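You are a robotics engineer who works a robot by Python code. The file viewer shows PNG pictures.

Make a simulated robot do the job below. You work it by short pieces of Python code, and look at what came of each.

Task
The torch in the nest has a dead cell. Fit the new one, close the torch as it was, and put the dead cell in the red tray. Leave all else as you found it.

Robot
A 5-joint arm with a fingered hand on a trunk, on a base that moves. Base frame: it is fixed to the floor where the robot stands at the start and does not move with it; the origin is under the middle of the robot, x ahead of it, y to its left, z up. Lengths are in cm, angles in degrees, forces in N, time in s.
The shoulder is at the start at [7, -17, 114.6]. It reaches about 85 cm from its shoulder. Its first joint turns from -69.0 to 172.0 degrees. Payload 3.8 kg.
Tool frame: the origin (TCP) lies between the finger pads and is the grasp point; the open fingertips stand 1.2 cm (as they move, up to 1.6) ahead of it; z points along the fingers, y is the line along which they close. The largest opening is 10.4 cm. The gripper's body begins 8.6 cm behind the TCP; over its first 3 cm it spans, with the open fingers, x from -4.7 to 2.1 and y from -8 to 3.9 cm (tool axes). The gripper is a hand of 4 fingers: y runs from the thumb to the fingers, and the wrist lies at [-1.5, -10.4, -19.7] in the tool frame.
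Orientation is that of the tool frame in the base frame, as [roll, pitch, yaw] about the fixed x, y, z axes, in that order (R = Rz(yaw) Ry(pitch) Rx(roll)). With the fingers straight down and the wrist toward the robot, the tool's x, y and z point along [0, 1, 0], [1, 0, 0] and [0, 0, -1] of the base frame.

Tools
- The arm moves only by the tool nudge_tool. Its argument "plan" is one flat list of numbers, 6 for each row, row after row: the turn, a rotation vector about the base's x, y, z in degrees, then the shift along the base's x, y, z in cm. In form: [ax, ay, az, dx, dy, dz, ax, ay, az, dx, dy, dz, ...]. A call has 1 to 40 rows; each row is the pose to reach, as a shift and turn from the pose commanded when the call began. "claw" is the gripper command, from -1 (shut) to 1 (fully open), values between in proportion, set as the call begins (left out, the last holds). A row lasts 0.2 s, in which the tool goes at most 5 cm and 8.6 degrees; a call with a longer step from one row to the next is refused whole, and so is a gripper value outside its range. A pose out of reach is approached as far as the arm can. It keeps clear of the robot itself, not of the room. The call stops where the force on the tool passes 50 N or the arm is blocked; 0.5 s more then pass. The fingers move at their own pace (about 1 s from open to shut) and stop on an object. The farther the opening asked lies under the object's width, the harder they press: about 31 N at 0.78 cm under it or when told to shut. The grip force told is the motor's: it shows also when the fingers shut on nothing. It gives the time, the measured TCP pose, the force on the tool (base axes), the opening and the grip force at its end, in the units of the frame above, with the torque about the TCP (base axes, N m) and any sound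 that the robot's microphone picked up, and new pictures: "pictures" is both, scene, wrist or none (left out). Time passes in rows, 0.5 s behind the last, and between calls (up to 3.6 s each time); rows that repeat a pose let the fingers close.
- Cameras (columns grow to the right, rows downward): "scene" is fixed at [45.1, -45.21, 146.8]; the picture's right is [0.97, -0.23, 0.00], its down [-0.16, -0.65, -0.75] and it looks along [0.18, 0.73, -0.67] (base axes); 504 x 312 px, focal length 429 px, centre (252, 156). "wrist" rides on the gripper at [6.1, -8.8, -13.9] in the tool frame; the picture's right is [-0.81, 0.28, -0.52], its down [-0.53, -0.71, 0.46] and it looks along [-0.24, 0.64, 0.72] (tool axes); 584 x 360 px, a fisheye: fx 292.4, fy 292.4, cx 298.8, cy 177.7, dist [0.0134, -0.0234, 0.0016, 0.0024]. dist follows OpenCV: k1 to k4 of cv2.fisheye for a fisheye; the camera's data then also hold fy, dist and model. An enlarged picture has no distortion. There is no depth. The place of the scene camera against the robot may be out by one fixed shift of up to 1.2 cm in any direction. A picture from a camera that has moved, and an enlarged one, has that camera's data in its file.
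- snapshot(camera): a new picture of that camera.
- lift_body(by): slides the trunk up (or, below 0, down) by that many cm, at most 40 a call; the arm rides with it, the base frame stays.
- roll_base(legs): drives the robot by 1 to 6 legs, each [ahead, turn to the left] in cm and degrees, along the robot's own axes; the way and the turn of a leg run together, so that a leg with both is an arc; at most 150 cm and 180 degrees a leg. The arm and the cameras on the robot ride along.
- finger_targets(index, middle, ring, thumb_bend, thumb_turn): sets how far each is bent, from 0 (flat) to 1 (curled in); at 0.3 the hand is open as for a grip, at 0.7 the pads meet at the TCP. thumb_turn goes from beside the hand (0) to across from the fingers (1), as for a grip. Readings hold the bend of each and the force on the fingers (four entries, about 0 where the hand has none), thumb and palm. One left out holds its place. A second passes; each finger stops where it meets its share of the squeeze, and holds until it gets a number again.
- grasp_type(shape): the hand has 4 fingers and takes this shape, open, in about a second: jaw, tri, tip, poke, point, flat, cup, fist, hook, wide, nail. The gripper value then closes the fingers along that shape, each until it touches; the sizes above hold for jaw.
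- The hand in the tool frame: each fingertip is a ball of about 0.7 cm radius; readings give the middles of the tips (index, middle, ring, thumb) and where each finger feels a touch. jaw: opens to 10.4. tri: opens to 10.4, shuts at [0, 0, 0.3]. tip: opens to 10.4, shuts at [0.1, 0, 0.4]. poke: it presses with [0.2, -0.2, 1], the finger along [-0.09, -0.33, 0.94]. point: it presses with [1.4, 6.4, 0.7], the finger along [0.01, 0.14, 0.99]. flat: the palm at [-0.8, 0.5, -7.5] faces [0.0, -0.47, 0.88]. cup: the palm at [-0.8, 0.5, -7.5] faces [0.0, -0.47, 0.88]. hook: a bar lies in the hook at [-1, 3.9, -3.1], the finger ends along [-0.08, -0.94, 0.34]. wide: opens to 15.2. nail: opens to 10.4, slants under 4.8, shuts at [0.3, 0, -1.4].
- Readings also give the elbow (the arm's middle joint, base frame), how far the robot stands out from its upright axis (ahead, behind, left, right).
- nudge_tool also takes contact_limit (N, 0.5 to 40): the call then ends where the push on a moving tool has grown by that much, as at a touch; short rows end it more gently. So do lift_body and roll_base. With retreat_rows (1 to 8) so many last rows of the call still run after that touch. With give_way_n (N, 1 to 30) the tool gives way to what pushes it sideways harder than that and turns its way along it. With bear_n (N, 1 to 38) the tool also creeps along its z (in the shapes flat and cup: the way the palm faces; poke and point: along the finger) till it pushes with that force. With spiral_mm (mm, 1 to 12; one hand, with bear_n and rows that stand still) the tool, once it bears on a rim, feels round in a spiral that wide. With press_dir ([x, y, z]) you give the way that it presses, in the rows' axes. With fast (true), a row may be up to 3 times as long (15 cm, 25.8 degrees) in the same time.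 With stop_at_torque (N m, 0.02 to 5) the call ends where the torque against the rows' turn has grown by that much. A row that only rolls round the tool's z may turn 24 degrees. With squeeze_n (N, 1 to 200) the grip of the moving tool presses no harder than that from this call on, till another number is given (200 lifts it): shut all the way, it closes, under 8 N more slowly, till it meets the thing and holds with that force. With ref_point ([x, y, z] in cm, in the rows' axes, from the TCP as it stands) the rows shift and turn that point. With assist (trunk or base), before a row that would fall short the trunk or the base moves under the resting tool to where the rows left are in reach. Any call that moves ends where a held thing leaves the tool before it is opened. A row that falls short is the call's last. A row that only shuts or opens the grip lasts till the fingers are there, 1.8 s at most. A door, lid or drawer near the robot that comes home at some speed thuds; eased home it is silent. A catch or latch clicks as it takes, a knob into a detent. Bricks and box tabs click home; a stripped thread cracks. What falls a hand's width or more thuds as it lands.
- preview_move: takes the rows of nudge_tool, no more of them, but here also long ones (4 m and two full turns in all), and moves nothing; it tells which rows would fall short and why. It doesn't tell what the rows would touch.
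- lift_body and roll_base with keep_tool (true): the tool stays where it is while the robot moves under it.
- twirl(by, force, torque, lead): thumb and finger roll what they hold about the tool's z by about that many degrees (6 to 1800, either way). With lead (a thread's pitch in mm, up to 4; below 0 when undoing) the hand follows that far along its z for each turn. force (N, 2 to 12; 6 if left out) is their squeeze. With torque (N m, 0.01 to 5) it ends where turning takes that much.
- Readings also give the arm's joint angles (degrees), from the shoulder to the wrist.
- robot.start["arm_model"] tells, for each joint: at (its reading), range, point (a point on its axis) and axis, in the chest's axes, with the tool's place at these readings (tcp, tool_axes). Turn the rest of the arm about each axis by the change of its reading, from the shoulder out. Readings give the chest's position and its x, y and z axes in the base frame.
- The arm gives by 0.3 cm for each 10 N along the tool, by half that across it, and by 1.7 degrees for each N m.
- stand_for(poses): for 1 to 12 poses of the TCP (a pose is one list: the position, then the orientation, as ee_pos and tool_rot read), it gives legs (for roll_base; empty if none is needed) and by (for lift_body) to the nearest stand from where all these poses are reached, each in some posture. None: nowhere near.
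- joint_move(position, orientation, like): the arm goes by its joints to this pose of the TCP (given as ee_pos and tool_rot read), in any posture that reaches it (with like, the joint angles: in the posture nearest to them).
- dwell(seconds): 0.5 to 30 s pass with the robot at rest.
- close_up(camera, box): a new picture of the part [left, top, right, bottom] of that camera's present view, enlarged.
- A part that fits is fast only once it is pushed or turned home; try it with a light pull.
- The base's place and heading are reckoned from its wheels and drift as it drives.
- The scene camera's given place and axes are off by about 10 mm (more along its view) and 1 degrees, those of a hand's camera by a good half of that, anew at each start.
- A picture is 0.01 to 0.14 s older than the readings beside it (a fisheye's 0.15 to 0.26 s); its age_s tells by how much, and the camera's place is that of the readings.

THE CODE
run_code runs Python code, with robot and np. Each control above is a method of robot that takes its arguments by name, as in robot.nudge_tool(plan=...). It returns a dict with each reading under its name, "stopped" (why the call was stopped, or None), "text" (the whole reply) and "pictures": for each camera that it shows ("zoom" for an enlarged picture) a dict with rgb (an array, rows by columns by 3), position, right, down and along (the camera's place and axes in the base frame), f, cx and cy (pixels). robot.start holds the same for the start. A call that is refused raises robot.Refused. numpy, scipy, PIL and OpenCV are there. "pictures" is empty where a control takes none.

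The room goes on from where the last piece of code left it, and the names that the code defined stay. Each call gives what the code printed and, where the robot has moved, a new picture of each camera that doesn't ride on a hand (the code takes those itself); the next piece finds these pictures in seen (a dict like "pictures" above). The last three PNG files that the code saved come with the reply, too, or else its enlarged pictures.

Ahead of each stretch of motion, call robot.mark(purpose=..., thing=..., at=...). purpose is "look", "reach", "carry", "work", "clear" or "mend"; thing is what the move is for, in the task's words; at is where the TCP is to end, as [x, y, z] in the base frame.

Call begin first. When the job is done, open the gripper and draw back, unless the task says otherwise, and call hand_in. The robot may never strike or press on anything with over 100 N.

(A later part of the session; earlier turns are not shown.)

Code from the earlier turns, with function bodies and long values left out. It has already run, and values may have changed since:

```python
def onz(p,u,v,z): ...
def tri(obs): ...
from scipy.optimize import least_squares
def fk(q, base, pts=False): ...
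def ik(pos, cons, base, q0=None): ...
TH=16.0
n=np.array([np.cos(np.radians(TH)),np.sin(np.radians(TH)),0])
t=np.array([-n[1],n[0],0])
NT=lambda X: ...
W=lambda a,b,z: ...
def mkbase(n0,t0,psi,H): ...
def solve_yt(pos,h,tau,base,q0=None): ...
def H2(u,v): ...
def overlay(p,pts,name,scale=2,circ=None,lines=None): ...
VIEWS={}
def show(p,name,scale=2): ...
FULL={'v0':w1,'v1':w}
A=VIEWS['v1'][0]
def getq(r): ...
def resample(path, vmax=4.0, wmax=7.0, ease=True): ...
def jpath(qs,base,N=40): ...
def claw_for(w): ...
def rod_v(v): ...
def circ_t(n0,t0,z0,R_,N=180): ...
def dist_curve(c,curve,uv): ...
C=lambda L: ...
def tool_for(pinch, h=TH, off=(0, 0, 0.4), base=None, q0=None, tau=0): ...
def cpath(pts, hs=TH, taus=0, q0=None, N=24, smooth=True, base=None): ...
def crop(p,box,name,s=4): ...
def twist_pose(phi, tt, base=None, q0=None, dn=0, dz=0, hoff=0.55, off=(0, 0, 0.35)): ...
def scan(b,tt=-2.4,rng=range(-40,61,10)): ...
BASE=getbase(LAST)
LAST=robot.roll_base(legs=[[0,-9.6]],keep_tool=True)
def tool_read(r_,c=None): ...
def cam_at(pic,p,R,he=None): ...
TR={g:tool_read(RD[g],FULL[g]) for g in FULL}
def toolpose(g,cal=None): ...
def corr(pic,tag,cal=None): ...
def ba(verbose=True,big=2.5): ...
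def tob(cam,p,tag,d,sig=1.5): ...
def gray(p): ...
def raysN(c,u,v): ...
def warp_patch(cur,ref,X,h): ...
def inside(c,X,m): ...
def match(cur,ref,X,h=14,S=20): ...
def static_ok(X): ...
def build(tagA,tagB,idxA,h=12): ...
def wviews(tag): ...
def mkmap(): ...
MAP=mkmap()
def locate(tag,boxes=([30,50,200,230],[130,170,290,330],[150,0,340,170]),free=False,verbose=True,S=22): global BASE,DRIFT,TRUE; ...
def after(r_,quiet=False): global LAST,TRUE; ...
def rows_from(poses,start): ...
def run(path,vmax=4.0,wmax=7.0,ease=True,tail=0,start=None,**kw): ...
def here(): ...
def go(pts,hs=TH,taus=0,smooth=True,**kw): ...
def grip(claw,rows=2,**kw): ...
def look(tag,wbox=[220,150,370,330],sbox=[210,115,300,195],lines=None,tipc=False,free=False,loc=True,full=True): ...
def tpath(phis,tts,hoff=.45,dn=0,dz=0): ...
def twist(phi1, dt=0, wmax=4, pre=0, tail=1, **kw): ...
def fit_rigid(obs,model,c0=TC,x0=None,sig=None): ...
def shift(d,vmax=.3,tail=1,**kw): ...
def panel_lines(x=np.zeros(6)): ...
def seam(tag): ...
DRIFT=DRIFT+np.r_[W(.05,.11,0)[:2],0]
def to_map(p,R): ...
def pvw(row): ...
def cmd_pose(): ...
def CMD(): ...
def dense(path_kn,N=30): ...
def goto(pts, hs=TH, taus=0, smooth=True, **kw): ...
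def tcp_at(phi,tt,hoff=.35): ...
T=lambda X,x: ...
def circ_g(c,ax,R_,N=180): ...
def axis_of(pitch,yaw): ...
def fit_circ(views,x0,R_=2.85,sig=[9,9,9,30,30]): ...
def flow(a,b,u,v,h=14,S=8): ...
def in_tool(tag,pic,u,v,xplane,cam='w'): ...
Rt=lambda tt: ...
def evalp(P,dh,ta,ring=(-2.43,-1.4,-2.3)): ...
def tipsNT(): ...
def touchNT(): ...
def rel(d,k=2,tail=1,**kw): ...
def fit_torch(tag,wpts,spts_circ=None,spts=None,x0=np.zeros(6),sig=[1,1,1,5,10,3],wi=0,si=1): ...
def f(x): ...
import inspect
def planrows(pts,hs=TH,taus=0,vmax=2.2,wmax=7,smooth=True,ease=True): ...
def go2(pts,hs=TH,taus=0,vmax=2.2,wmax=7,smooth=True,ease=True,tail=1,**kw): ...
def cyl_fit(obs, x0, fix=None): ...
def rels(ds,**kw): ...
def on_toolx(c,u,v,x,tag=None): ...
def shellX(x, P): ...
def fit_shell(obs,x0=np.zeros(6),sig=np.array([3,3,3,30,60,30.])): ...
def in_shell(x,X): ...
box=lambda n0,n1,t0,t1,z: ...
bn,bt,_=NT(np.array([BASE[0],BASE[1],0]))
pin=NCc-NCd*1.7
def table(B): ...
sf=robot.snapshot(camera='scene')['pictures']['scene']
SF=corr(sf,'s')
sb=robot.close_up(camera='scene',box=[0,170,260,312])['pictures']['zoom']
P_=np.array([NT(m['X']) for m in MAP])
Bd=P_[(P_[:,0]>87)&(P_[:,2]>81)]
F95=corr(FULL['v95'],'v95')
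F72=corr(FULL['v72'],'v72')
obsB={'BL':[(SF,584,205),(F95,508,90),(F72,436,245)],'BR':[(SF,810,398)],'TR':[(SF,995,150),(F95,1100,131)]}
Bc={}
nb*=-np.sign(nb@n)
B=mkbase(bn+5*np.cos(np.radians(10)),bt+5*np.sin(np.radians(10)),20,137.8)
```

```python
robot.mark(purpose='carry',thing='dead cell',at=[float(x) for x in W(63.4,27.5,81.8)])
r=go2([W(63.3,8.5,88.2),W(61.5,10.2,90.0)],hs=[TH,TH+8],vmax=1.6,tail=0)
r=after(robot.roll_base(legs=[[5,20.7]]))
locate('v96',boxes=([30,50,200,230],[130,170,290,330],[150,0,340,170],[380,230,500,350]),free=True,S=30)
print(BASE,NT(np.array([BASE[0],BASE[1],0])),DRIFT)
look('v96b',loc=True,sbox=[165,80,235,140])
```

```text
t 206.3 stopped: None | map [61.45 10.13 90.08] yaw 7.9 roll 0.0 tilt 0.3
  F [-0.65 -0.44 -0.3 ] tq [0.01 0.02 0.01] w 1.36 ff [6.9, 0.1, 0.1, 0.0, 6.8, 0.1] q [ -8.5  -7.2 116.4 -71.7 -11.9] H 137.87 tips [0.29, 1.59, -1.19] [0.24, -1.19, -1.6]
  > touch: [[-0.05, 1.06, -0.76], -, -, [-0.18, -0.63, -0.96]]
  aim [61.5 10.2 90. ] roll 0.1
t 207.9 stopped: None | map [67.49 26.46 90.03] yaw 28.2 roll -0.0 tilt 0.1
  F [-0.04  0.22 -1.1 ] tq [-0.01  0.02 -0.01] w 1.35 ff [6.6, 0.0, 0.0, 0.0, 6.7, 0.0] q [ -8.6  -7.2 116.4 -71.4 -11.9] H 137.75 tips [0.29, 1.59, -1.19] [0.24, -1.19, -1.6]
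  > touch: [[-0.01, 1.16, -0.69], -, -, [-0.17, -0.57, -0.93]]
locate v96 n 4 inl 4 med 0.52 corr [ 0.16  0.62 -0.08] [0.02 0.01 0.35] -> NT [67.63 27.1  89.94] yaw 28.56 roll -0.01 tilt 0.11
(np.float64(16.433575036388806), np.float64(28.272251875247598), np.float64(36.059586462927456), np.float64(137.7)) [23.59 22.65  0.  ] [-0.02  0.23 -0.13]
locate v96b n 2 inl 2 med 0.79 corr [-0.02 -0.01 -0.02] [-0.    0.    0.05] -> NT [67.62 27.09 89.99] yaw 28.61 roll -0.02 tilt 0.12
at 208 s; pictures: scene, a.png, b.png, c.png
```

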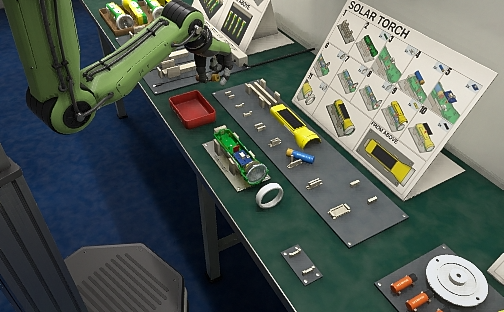

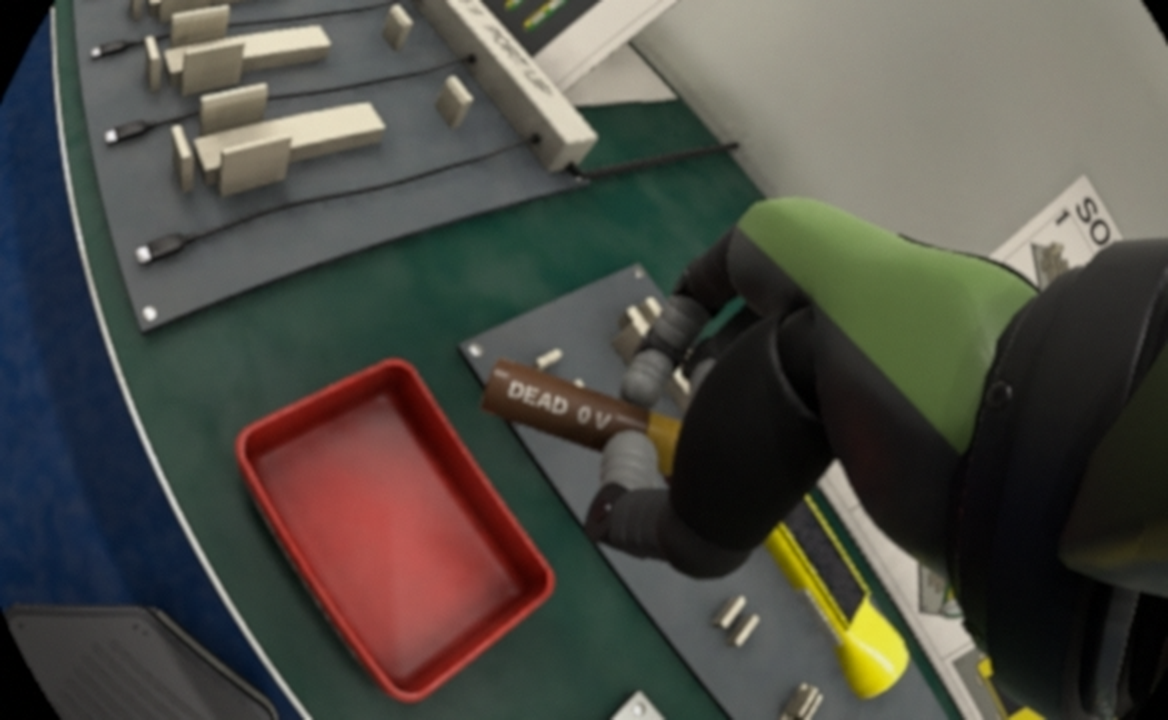

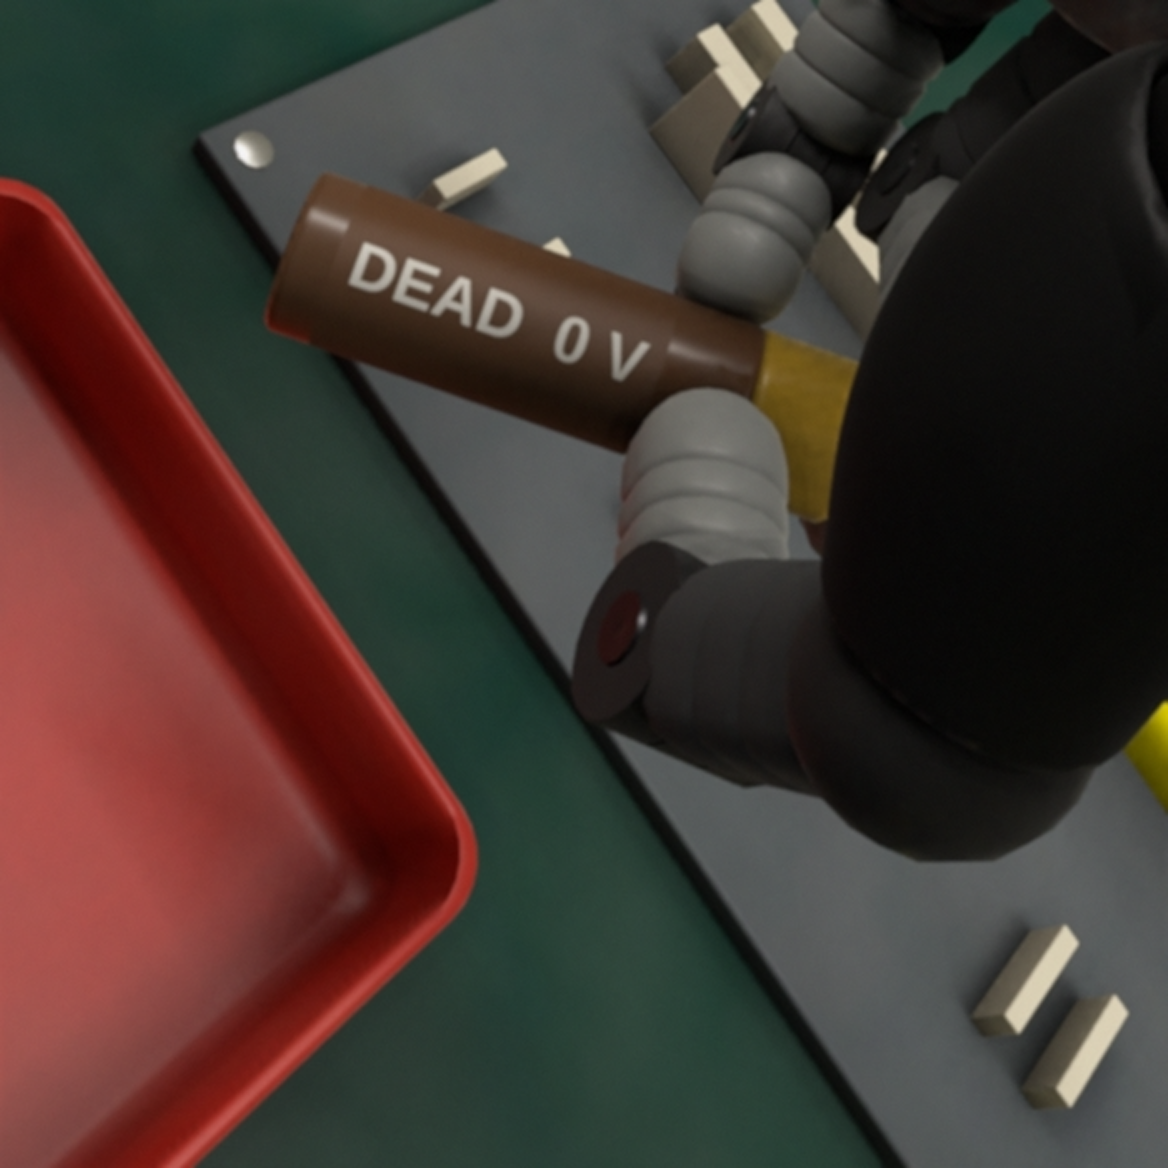

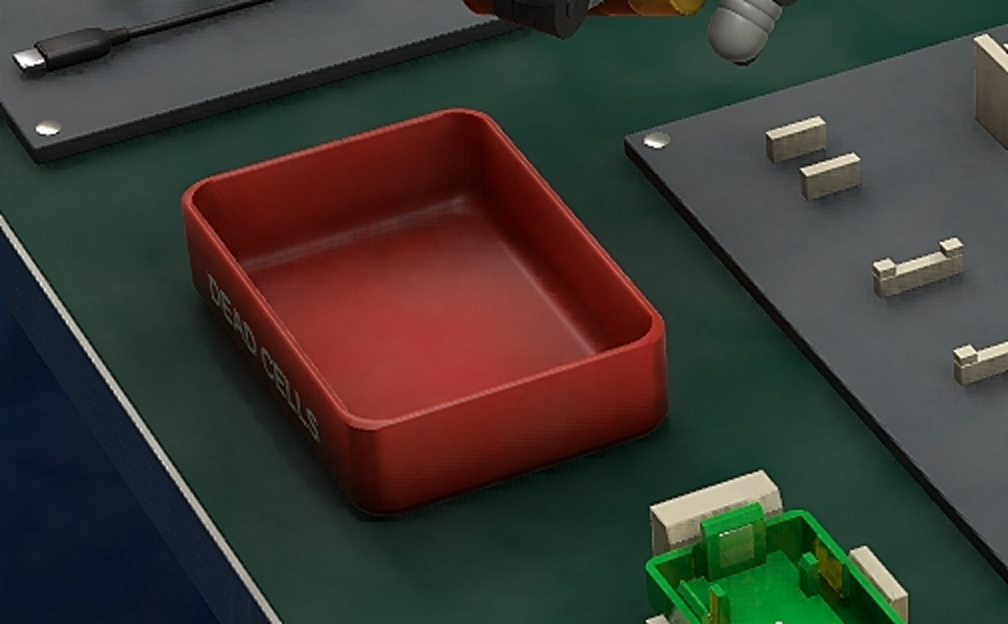

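```python
tw=robot.close_up(camera='wrist',box=[100,160,300,360])['pictures']['zoom']
overlay(corr(tw,'v96b'),[],'a.png',lines=[box(58.4,66.5,23.5,35.3,82.9),box(58.9,66.0,24,34.8,80.3)])
e1=robot.close_up(camera='scene',box=[210,124,250,164])['pictures']['zoom']; show(e1,'b.png')
e2=robot.close_up(camera='scene',box=[208,122,268,190])['pictures']['zoom']; show(e2,'c.png'); EMPTY=[e1,e2]
DW=corr(VIEWS['v96b'][0],'v96b'); pp,RR=TRUE
print('cell in tool (v95 fit)')
cw=corr(VIEWS['v95'][0],'v95'); cs=corr(VIEWS['v95'][1],'s')
ob=[(cw,350,239,'side'),(cw,650,358,'side'),(cw,950,472,'side'),(cw,270,452,'side'),(cw,600,578,'side'),(cw,910,696,'side'),(cw,230,320,'end'),(cw,270,235,'end'),(cw,199,415,'end'),(cw,869,480,'band'),(cw,858,530,'band'),
(cs,345,62,'side'),(cs,450,158,'side'),(cs,505,97,'side'),(cs,395,17,'side'),(cs,470,82,'band'),(cs,437,110,'band'),(cs,490,102,'gold'),(cs,463,135,'gold'),(cs,526,128,'gold'),(cs,495,168,'gold')]
DCx,DCc,DCd=cyl_fit(ob,np.array([63.5,9.9,87,-90,12,.9,6.45,1.27]),fix={5:(.9,.005),6:(6.45,.02),7:(1.27,.02)})
p95,R95=TR['v95']; DEAD_T=[R95.T@(DCc+s_*DCd*3.225-p95) for s_ in (1,-1)]; print(DEAD_T)
```

```text
cell in tool (v95 fit)
cyl [ 63.44   9.9   87.15 -86.35   9.99   0.9    6.39   1.29] rms 0.052 gold [63.64  6.76 87.7 ] end [63.24 13.04 86.6 ]
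[array([-1.61,  0.24, -1.22]), array([ 4.66, -0.19,  0.22])]
at 208 s; pictures: a.png, b.png, c.png
```

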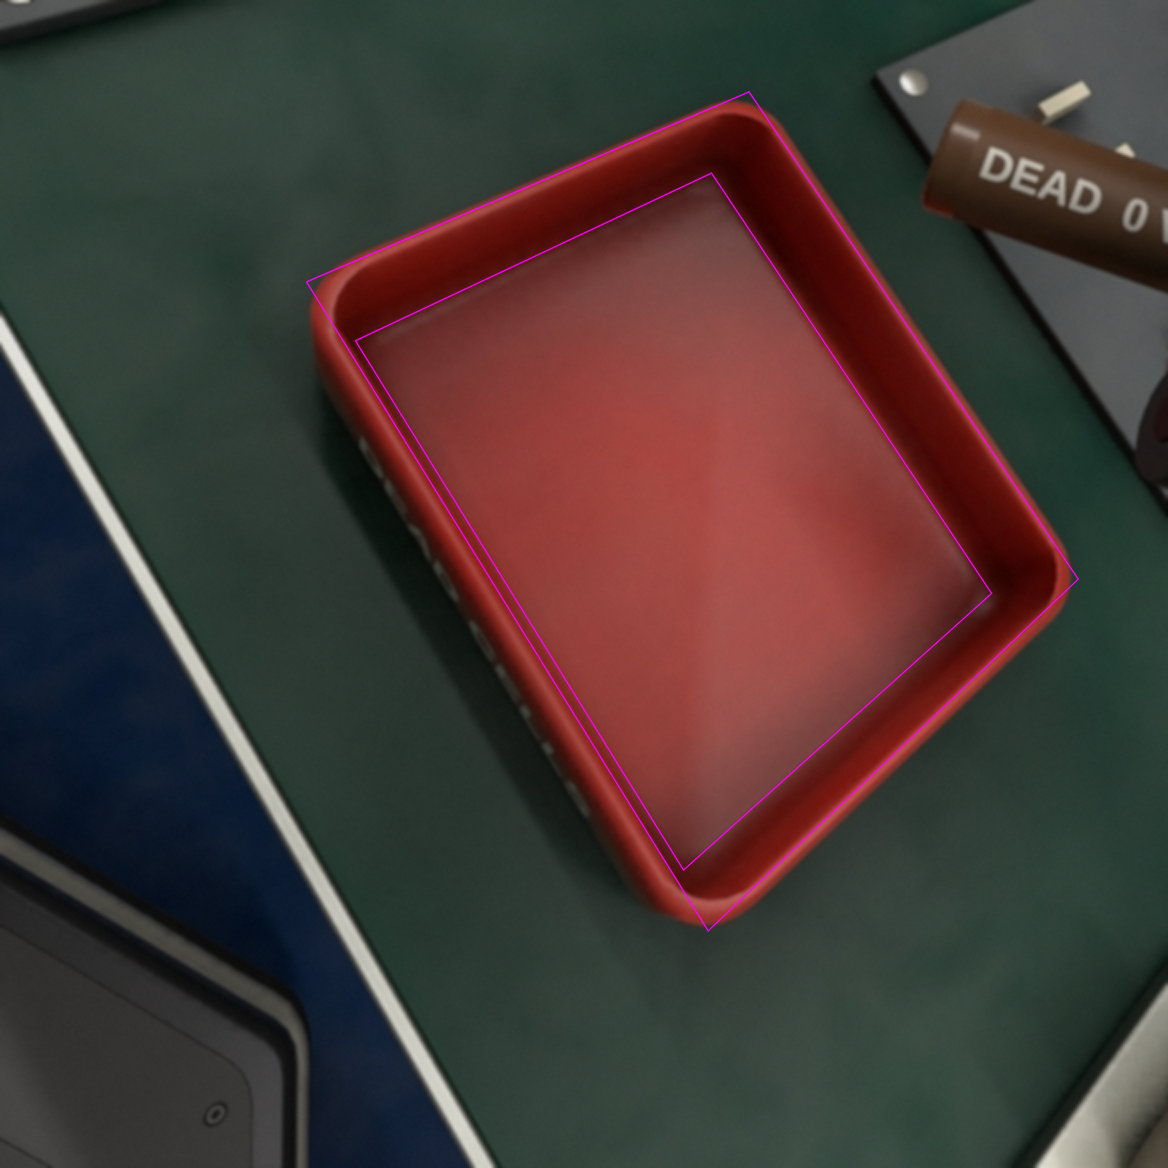

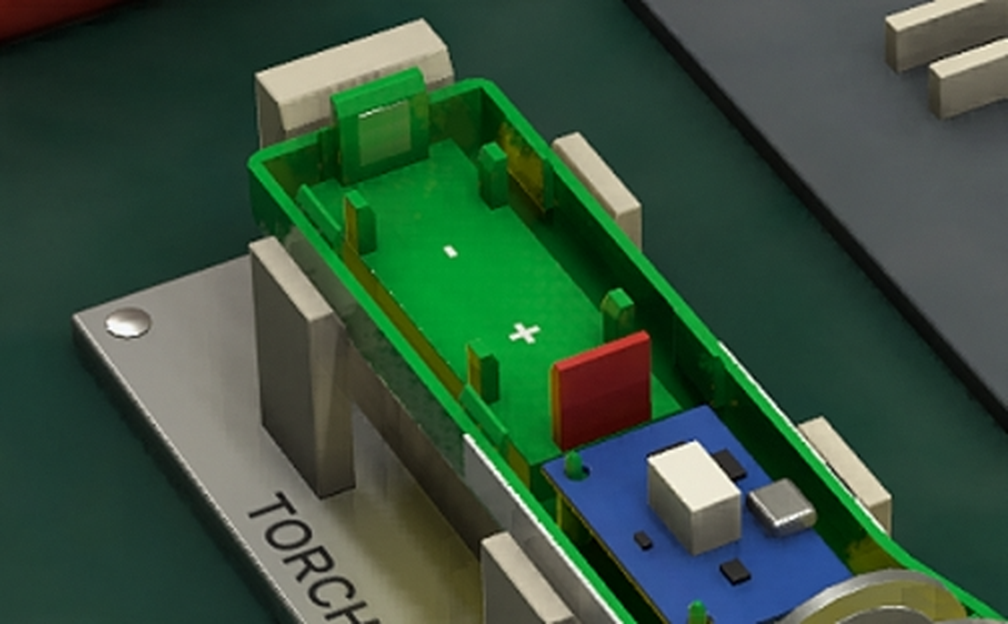

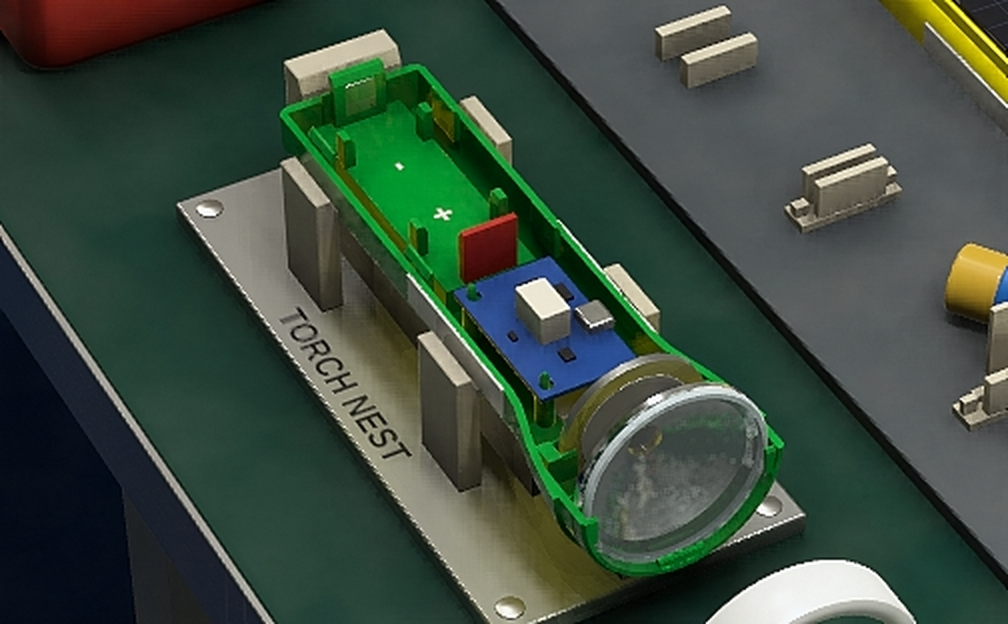

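```python
r=go2([W(64.6,28.7,88.0),W(63.4,29.2,85.6)],hs=[TH+37,TH+40],vmax=2.0,tail=0)
r=rels([(0,0,-.2),(0,0,-.4),(0,0,-.65),(0,0,-.95),(0,0,-1.3)],claw=-1,squeeze_n=7); print(LAST['bend'],LAST['fingertips'])
look('v97',loc=True,sbox=[165,80,235,140],wbox=[200,130,380,330])
```

```text
NOT MOVED: would fall short: row 2, 3, 4, 5 (row 2: the arm would meet the robot's body; short by 0.3 cm and 1.0 degrees; no clear posture reaches the last pose from here; it does with the base -10.0 cm ahead and 0.0 to the left; with assist the robot looks for a place from which the rows are in reach)
fingertips at the last pose, as now bent (base frame): [[53.5, 46.9, 86.9], [53.1, 45.0, 91.6], [55.5, 44.3, 85.8], [52.0, 44.6, 87.3]]
t 209.3 stopped: None | map [67.79 27.13 88.62] yaw 28.5 roll -0.1 tilt 0.2
  F [ 0.  0. -1.] tq [0.01 0.01 0.01] w 1.26 ff [2.8, 0.0, 0.1, 0.2, 2.8, 0.1] q [ -8.9  -7.1 113.9 -68.7 -11.8] H 137.73 tips [0.31, 1.37, -1.27] [0.25, -1.37, -1.41]
  > touch: [[-0.04, 0.91, -0.87], -, -, [-0.08, -0.83, -0.96]]
[0.73, 0.97, 0.98, 0.5, 1.0] [[0.31, 1.37, -1.27], [-0.76, -0.41, -5.38], [-2.44, -0.72, -5.93], [0.25, -1.37, -1.41]]
locate v97 n 2 inl 2 med 0.60 corr [-0.09 -0.14 -0.02] [-0.01 -0.    0.03] -> NT [67.7  27.01 88.63] yaw 28.48 roll -0.12 tilt 0.16
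at 209 s; pictures: scene, a.png, b.png, c.png
```

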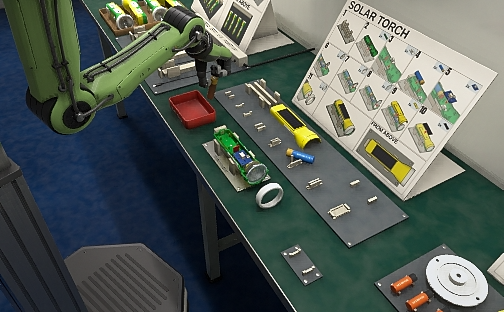

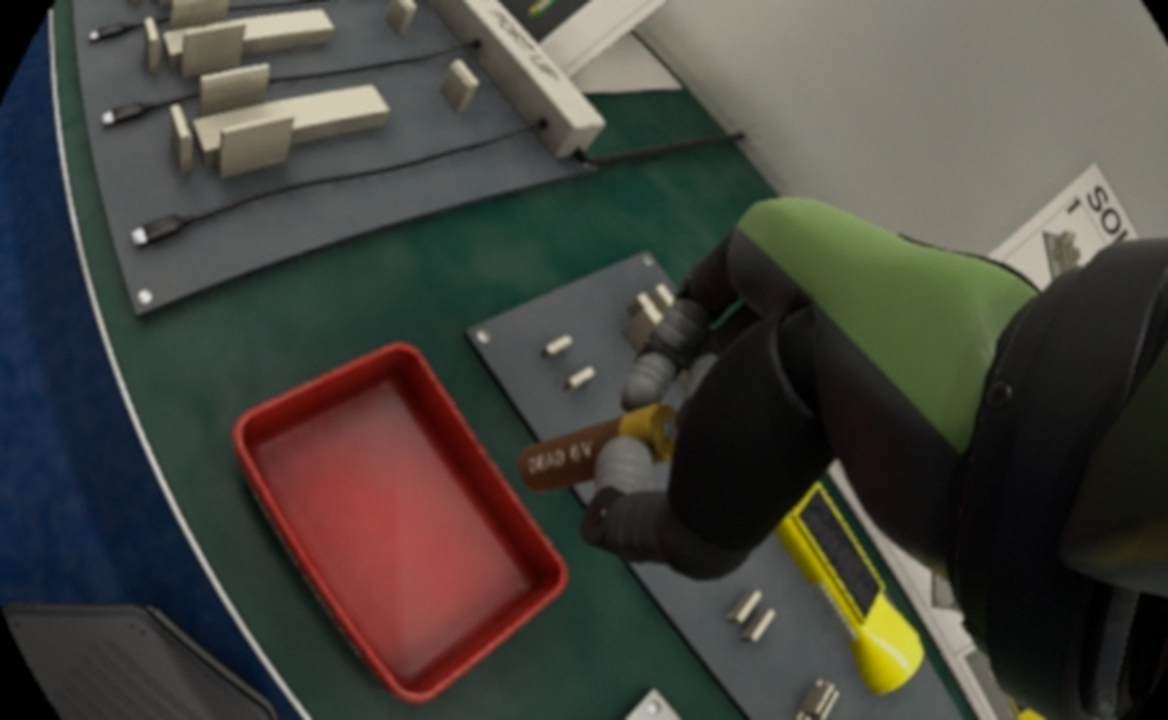

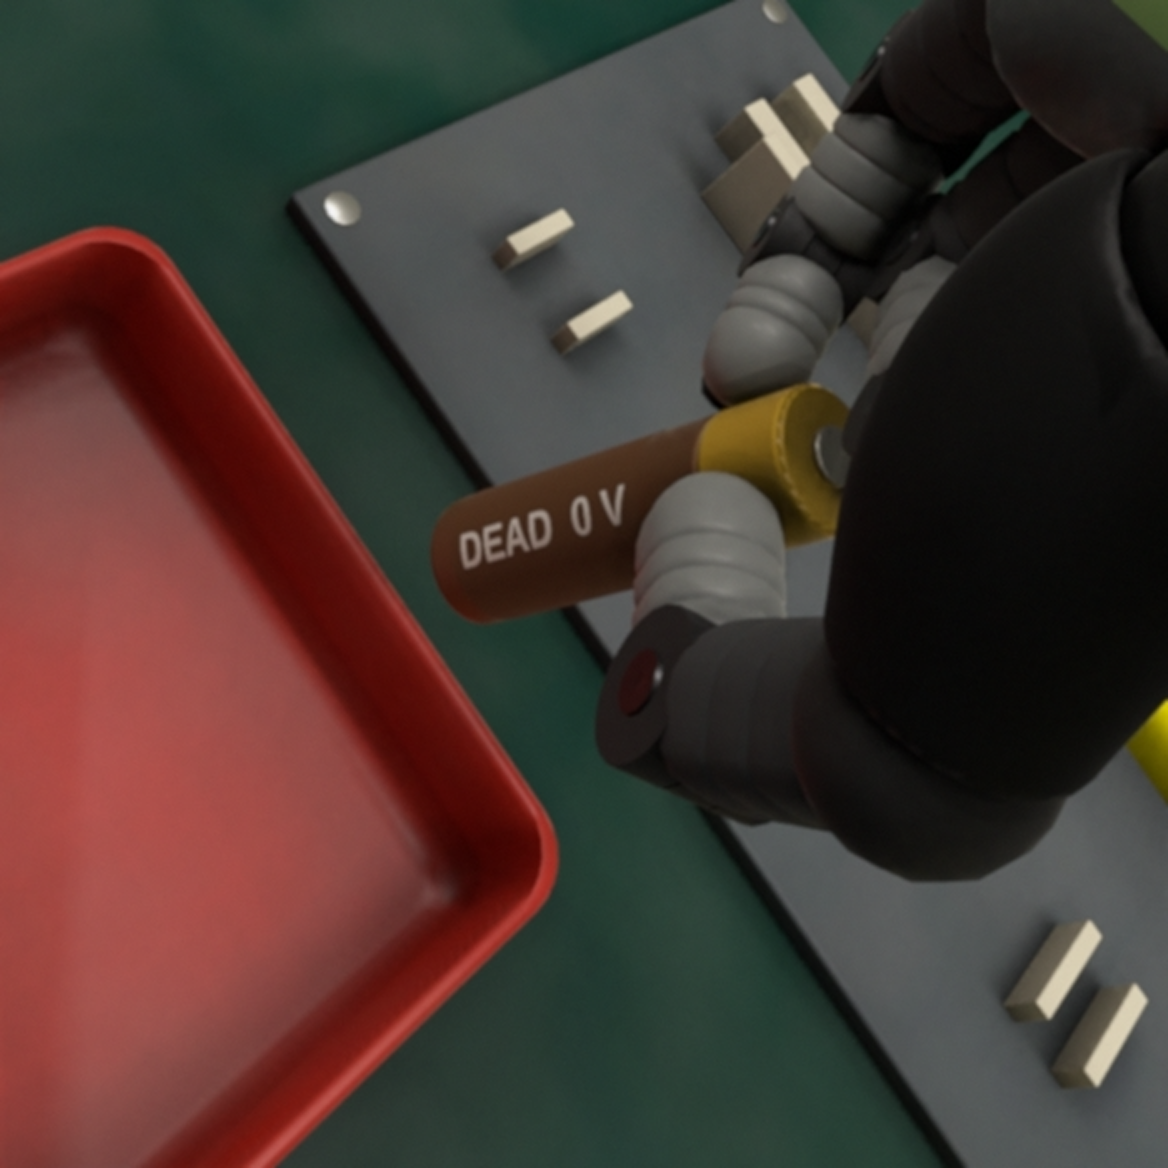

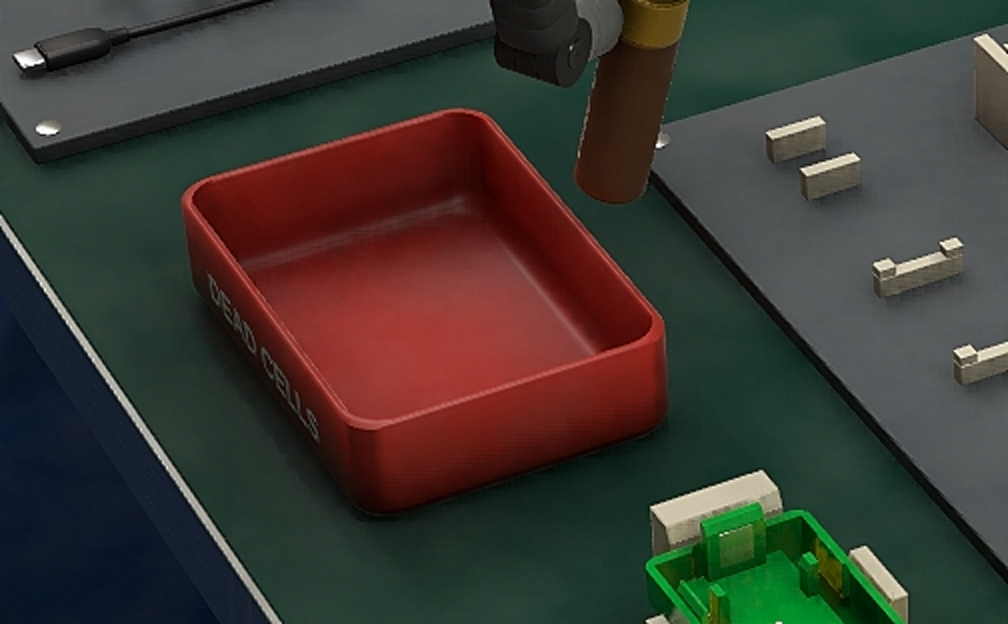

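```python
cw=corr(VIEWS['v97'][0],'v97'); cs=corr(VIEWS['v97'][1],'s')
ob=[(cw,500,484,'side'),(cw,680,428,'side'),(cw,520,618,'side'),(cw,620,592,'side'),(cw,810,543,'side'),(cw,432,555,'end'),(cw,445,600,'end'),(cw,697,450,'band'),(cw,779,440,'gold'),(cw,800,510,'gold'),(cw,820,387,'gold'),
(cs,600,60,'side'),(cs,577,170,'side'),(cs,680,30,'side'),(cs,650,175,'side'),(cs,612,204,'end'),(cs,585,194,'end'),(cs,650,48,'band')]
DCx,DCc,DCd=cyl_fit(ob,np.array([67.5,27.6,88,-62,75,.9,6.45,1.27]),fix={5:(.9,.005),6:(6.45,.02),7:(1.27,.02)})
pp,RR=TRUE; DEAD_T=[RR.T@(DCc+s_*DCd*3.225-pp) for s_ in (1,-1)]; print(DEAD_T)
def pv_pose(pos,h,tau=0,q0=None,N=1):
    q,e,ro=solve_yt(pos,h,tau,BASE,getq(LAST) if q0 is None else q0); p_,R_=fk(q,BASE)
    path,_=jpath([getq(LAST),q],BASE); rows=resample(path,4,8,False)[-40:]
    tx=robot.preview_move(plan=rows_from(rows,TRUE))['text'].split('\n')[0]
    return q.round(0),round(e,2),round(ro,1),len(rows),tx[:150]
for nn,tt,z,h,tau in [(63.4,29.2,82,28,0),(63.4,27,82,28,0),(64.5,27,83,28,0),(63.4,27,82,15,0),(63.4,27,82,28,-10),(63.4,27,82,28,10),(63.4,27,82,28,-20),(63.4,26,84,28,-10),(65,27,86,28,0)]:
    print((nn,tt,z,h,tau),pv_pose(W(nn,tt,z),TH+h,tau))
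for nm,pos in [('seat',W(63.3,11.4,85.4)),('shP',W(82,11,81.8)),('shT',W(63.3,5.5,85.8)),('rM',W(63.3,-8.05,83.55)),('rT',W(63.3,-2.6,85.2))]:
    print(nm,pv_pose(pos,TH))
```

```text
cyl [ 67.51  27.15  87.73 -59.21  75.05   0.9    6.44   1.28] rms 0.036 gold [67.93 26.43 90.85] end [67.08 27.86 84.62]
[array([-0.62, -0.08, -2.22]), array([ 1.05, -0.13,  4.01])]
(63.4, 29.2, 82, 28, 0) (array([-15., -11., 105., -54., -13.]), np.float64(0.0), np.float64(2.7), 3, "would fall short: row 3 (row 3: the arm would meet the robot's body; short by 2.5 cm and 1.0 degrees; the last pose is in reach with the trunk moved b")
(63.4, 27, 82, 28, 0) (array([-16.,  -9., 106., -54., -13.]), np.float64(0.0), np.float64(0.5), 2, 'every row is in reach')
(64.5, 27, 83, 28, 0) (array([-15.,  -8., 107., -56., -12.]), np.float64(0.0), np.float64(0.3), 2, 'every row is in reach')
(63.4, 27, 82, 15, 0) (array([-17.,  -7., 106., -52.,   4.]), np.float64(0.0), np.float64(9.2), 3, 'every row is in reach')
(63.4, 27, 82, 28, -10) (array([-22., -10., 106., -38., -16.]), np.float64(0.0), np.float64(-2.7), 2, "would fall short: row 2 (row 2: the arm would meet the robot's body; short by 1.6 cm and 2.0 degrees; the last pose is in reach with the trunk moved b")
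(63.4, 27, 82, 28, 10) (array([-10.,  -8., 104., -68., -10.]), np.float64(0.0), np.float64(3.0), 2, 'every row is in reach')
(63.4, 27, 82, 28, -20) (array([-25., -11., 102., -20., -19.]), np.float64(0.0), np.float64(-6.2), 3, "would fall short: row 2, 3 (row 2: the arm would meet the robot's body; short by 0.4 cm and 1.0 degrees; the last pose is in reach with the trunk move")
(63.4, 26, 84, 28, -10) (array([-23.,  -9., 111., -41., -16.]), np.float64(0.0), np.float64(-3.3), 2, "would fall short: row 2 (row 2: the arm would meet the robot's body; short by 1.7 cm and 3.0 degrees; the last pose is in reach with the trunk moved b")
(65, 27, 86, 28, 0) (array([-14.,  -8., 113., -62., -12.]), np.float64(0.0), np.float64(0.6), 1, 'every row is in reach')
seat (array([-28.,  18., 119., -55.,  35.]), np.float64(0.0), np.float64(5.6), 5, 'every row is in reach')
shP (array([  5.,  16.,  83., -54.,  23.]), np.float64(0.0), np.float64(-2.5), 6, 'every row is in reach')
shT (array([-32.,  28., 120., -55.,  43.]), np.float64(0.0), np.float64(0.3), 6, 'every row is in reach')
rM (array([-45.,  52., 106., -33.,  66.]), np.float64(0.0), np.float64(-1.7), 10, 'every row is in reach')
rT (array([-39.,  44., 115., -47.,  56.]), np.float64(0.0), np.float64(-3.8), 8, 'every row is in reach')
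at 209 s; pictures: scene
```

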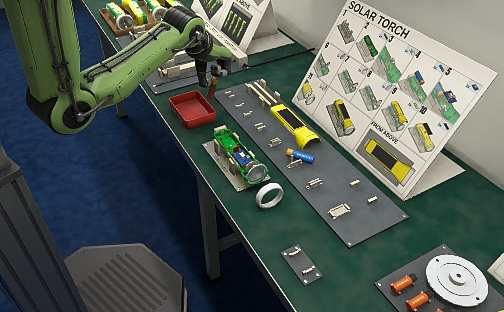

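```python
pts=[W(64.6,28.0,87.9),W(62.9,28.4,85.8),W(62.7,28.3,84.45),W(63.1,27.5,83.8),W(63.3,27.0,83.0),W(63.3,27.0,82.1)]
for taus in ([3,6,6,6,5,5],[4,9,9,8,6,5]):
    rows=planrows(pts,TH+28,taus,vmax=1.0); print(taus,len(rows),robot.preview_move(plan=rows_from(rows,TRUE))['text'][:200])
```

```text
[3, 6, 6, 6, 5, 5] 13 would fall short: row 6, 7, 8, 9 (row 6: the arm would meet the robot's body; short by 0.9 cm and 1.0 degrees; another posture of the arm reaches the last pose; with assist the robot looks for a place
[4, 9, 9, 8, 6, 5] 13 would fall short: row 7, 8 (row 7: the arm would meet the robot's body; short by 0.4 cm and 1.0 degrees; another posture of the arm reaches the last pose; with assist the robot looks for a place from
at 209 s; pictures: scene
```

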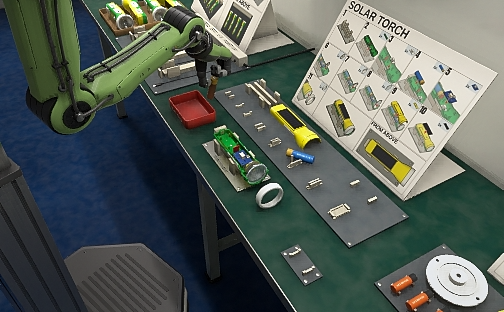

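```python
for pts,taus in [([W(64.8,27.6,87.9),W(63.4,27.7,85.8),W(63.1,27.7,84.45),W(63.4,26.8,83.8),W(63.4,26.5,83.0),W(63.3,26.6,82.1)],[3,7,8,7,6,5]),
                 ([W(64.8,27.6,87.9),W(63.4,27.9,85.8),W(63.0,27.9,84.45),W(63.4,27.0,83.8),W(63.4,26.7,83.0),W(63.3,26.7,82.1)],[4,9,10,8,6,5])]:
    rows=planrows(pts,TH+28,taus,vmax=1.0); print(taus,len(rows),robot.preview_move(plan=rows_from(rows,TRUE))['text'][:200])
```

```text
[3, 7, 8, 7, 6, 5] 12 every row is in reach
fingertips at the last pose, as now bent (base frame): [[54.4, 44.2, 83.4], [54.2, 42.3, 87.5], [55.2, 40.9, 88.1], [52.4, 42.2, 83.9]]
[4, 9, 10, 8, 6, 5] 12 every row is in reach
fingertips at the last pose, as now bent (base frame): [[54.3, 44.3, 83.4], [54.2, 42.4, 87.5], [55.2, 41.0, 88.1], [52.4, 42.3, 83.9]]
at 209 s; pictures: scene
```

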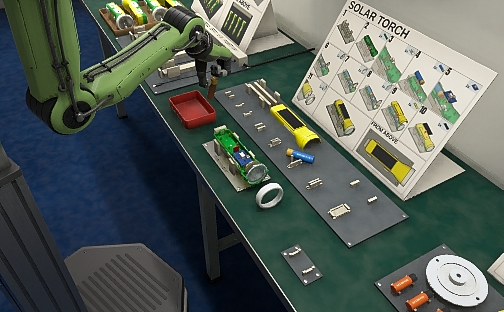

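```python
r=go2([W(64.8,27.6,87.9),W(63.4,27.7,85.8),W(63.1,27.7,84.7)],TH+28,[3,7,8],vmax=1.6,tail=0)
assert r is not None
r=go2([W(63.1,27.65,84.35),W(63.4,26.8,83.8),W(63.4,26.5,83.0),W(63.3,26.6,82.1)],TH+28,[8,7,6,5],vmax=.5,tail=0,ease=False,contact_limit=3)
look('v98',loc=False,sbox=[165,80,235,140],wbox=[200,130,380,330])
```

```text
t 211.0 stopped: None | map [63.16 27.74 84.74] yaw 28.1 roll 4.0 tilt 8.0
  F [-0.11  0.34 -0.9 ] tq [-0.   -0.04 -0.01] w 1.28 ff [3.1, 0.0, 0.0, 0.0, 3.2, 0.0] q [-11.6  -9.2 110.3 -70.5 -10.6] H 137.73 tips [0.28, 1.57, -1.28] [0.27, -1.39, -1.6]
  > touch: [[-0.03, 0.88, -0.78], -, -, [-0.03, -0.81, -0.88]]
  aim [63.1 27.7 84.7] roll 3.9
t 212.0 stopped: stopped in row 3: the force on the tool changed by as much as was asked; the commanded pose now lies on the row's line, as far along as the tool got | map [63.03 27.53 84.31] yaw 27.9 roll 3.7 tilt 7.8
  F [ 0.05 -0.54  0.4 ] tq [0.04 0.01 0.01] w 1.28 ff [4.0, 0.0, 0.0, 0.1, 3.8, 0.0] q [-12.   -9.  109.8 -69.6 -10.5] H 137.72 tips [0.28, 1.57, -1.28] [0.18, -1.36, -1.53]
  > touch: [[-0.1, 1.01, -0.81], -, -, [-0.22, -0.8, -0.87]]
  > stopped in row 3: the force on the tool changed by as much as was asked; the commanded pose now lies on the row's line, as far along as the tool got
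  aim [63.3 26.6 82.1] roll 1.5
at 212 s; pictures: scene, a.png, b.png, c.png
```

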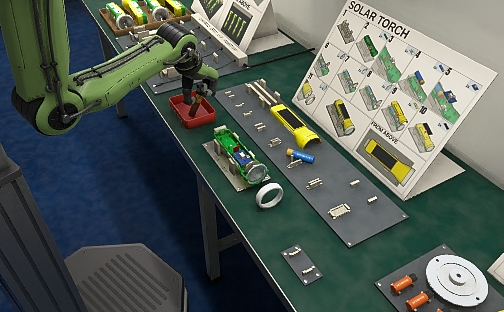

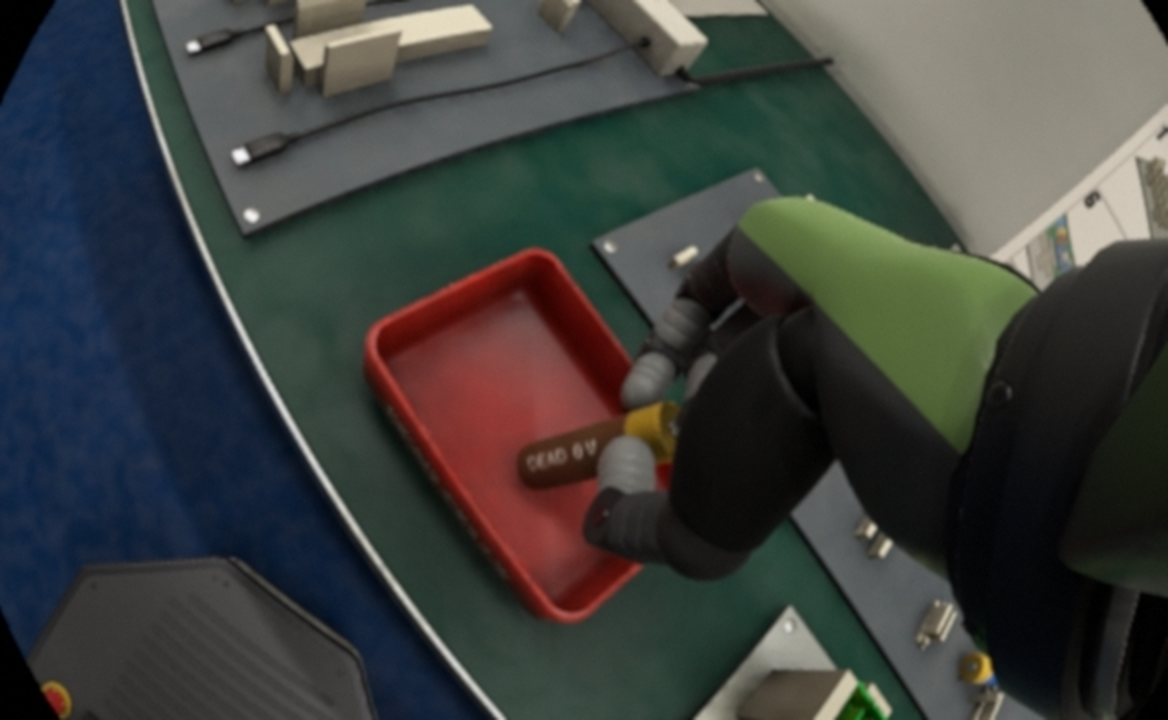

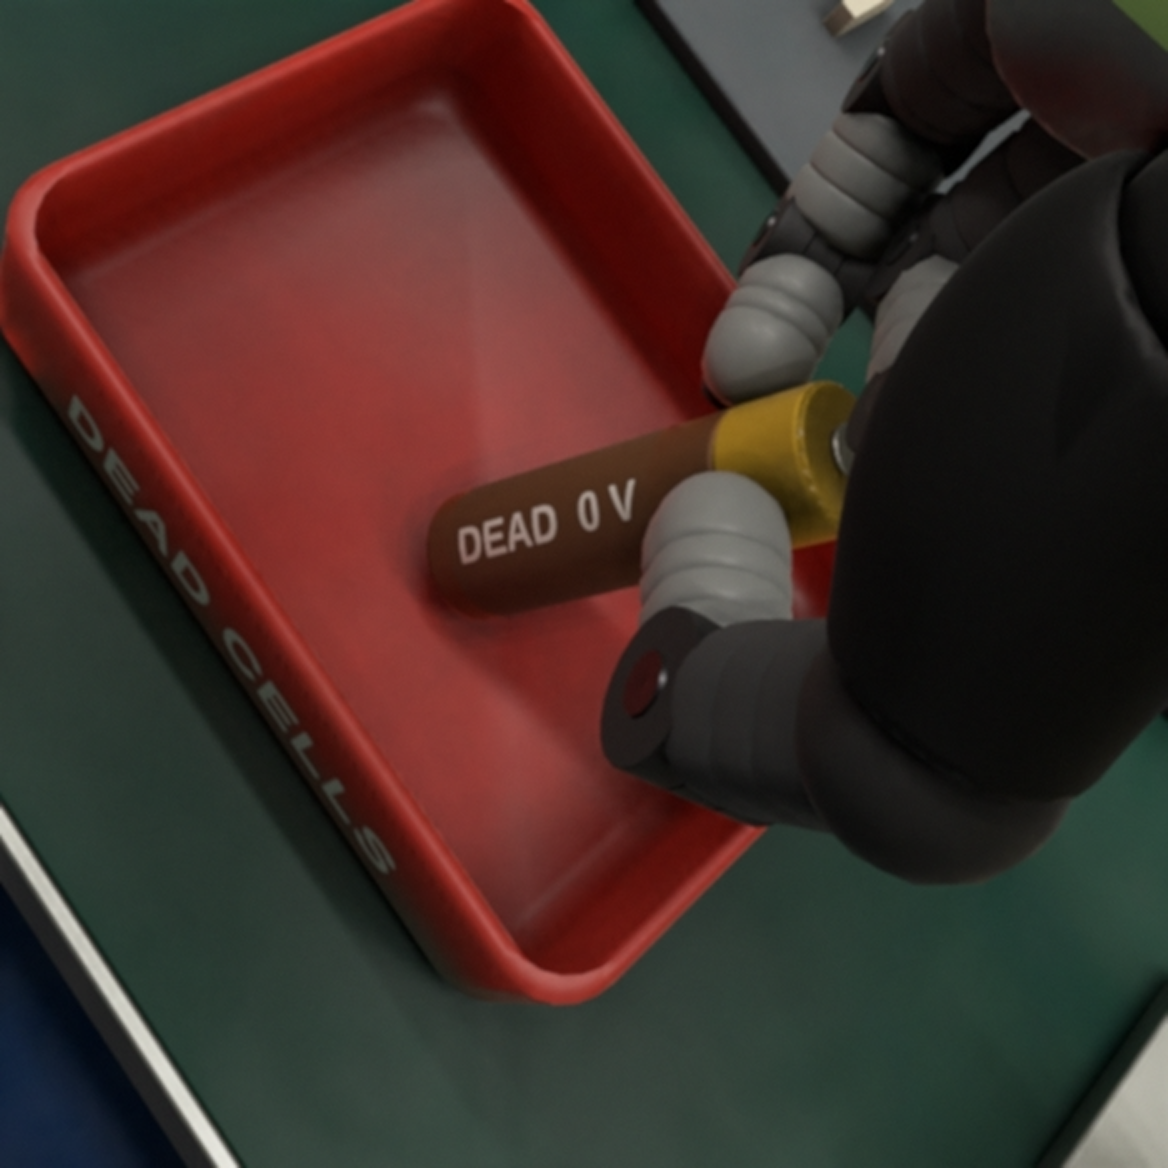

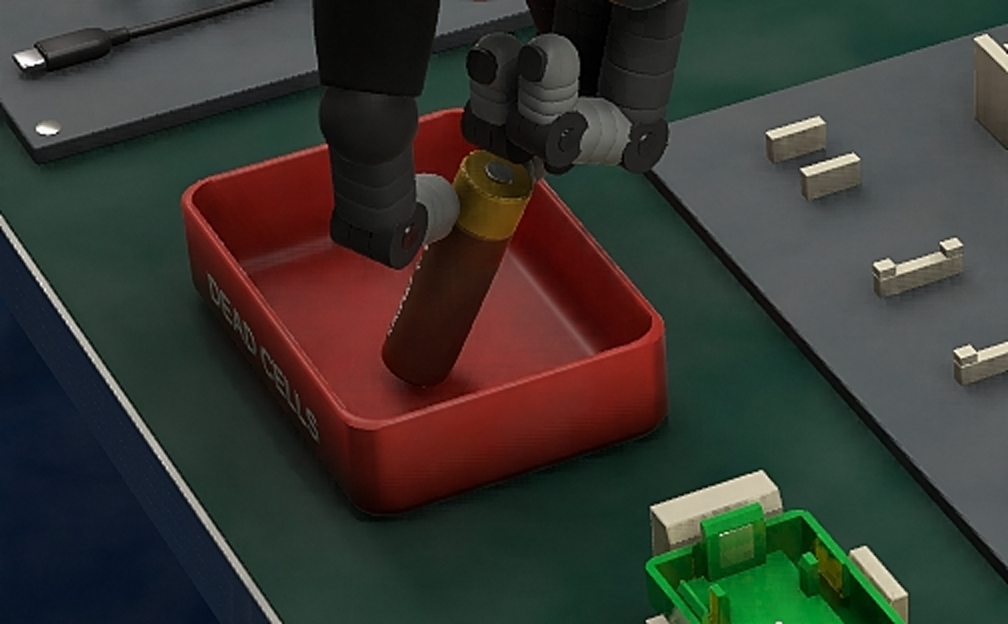

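```python
r=go2([W(63.35,26.9,84.0),W(63.6,26.4,83.5),W(63.5,26.4,82.8),W(63.3,26.6,82.1)],TH+28,[7.5,7,6,5],vmax=.55,tail=0,ease=False,contact_limit=5)
look('v99',loc=False,sbox=[165,80,235,140],wbox=[200,130,380,330],full=False)
```

```text
t 213.9 stopped: None | map [63.4  26.64 82.09] yaw 28.3 roll 1.4 tilt 4.9
  F [0.45 0.49 0.1 ] tq [ 0.02 -0.02  0.04] w 1.22 ff [2.2, 0.0, 0.1, 0.0, 2.1, 0.1] q [-14.   -7.8 106.5 -61.  -11.7] H 137.72 tips [0.4, 1.36, -1.28] [0.19, -1.27, -1.6]
  > touch: [[0.13, 0.93, -0.92], -, -, [-0.07, -0.78, -0.76]]
  aim [63.3 26.6 82.1] roll 1.5
at 214 s; pictures: scene, b.png, c.png
```

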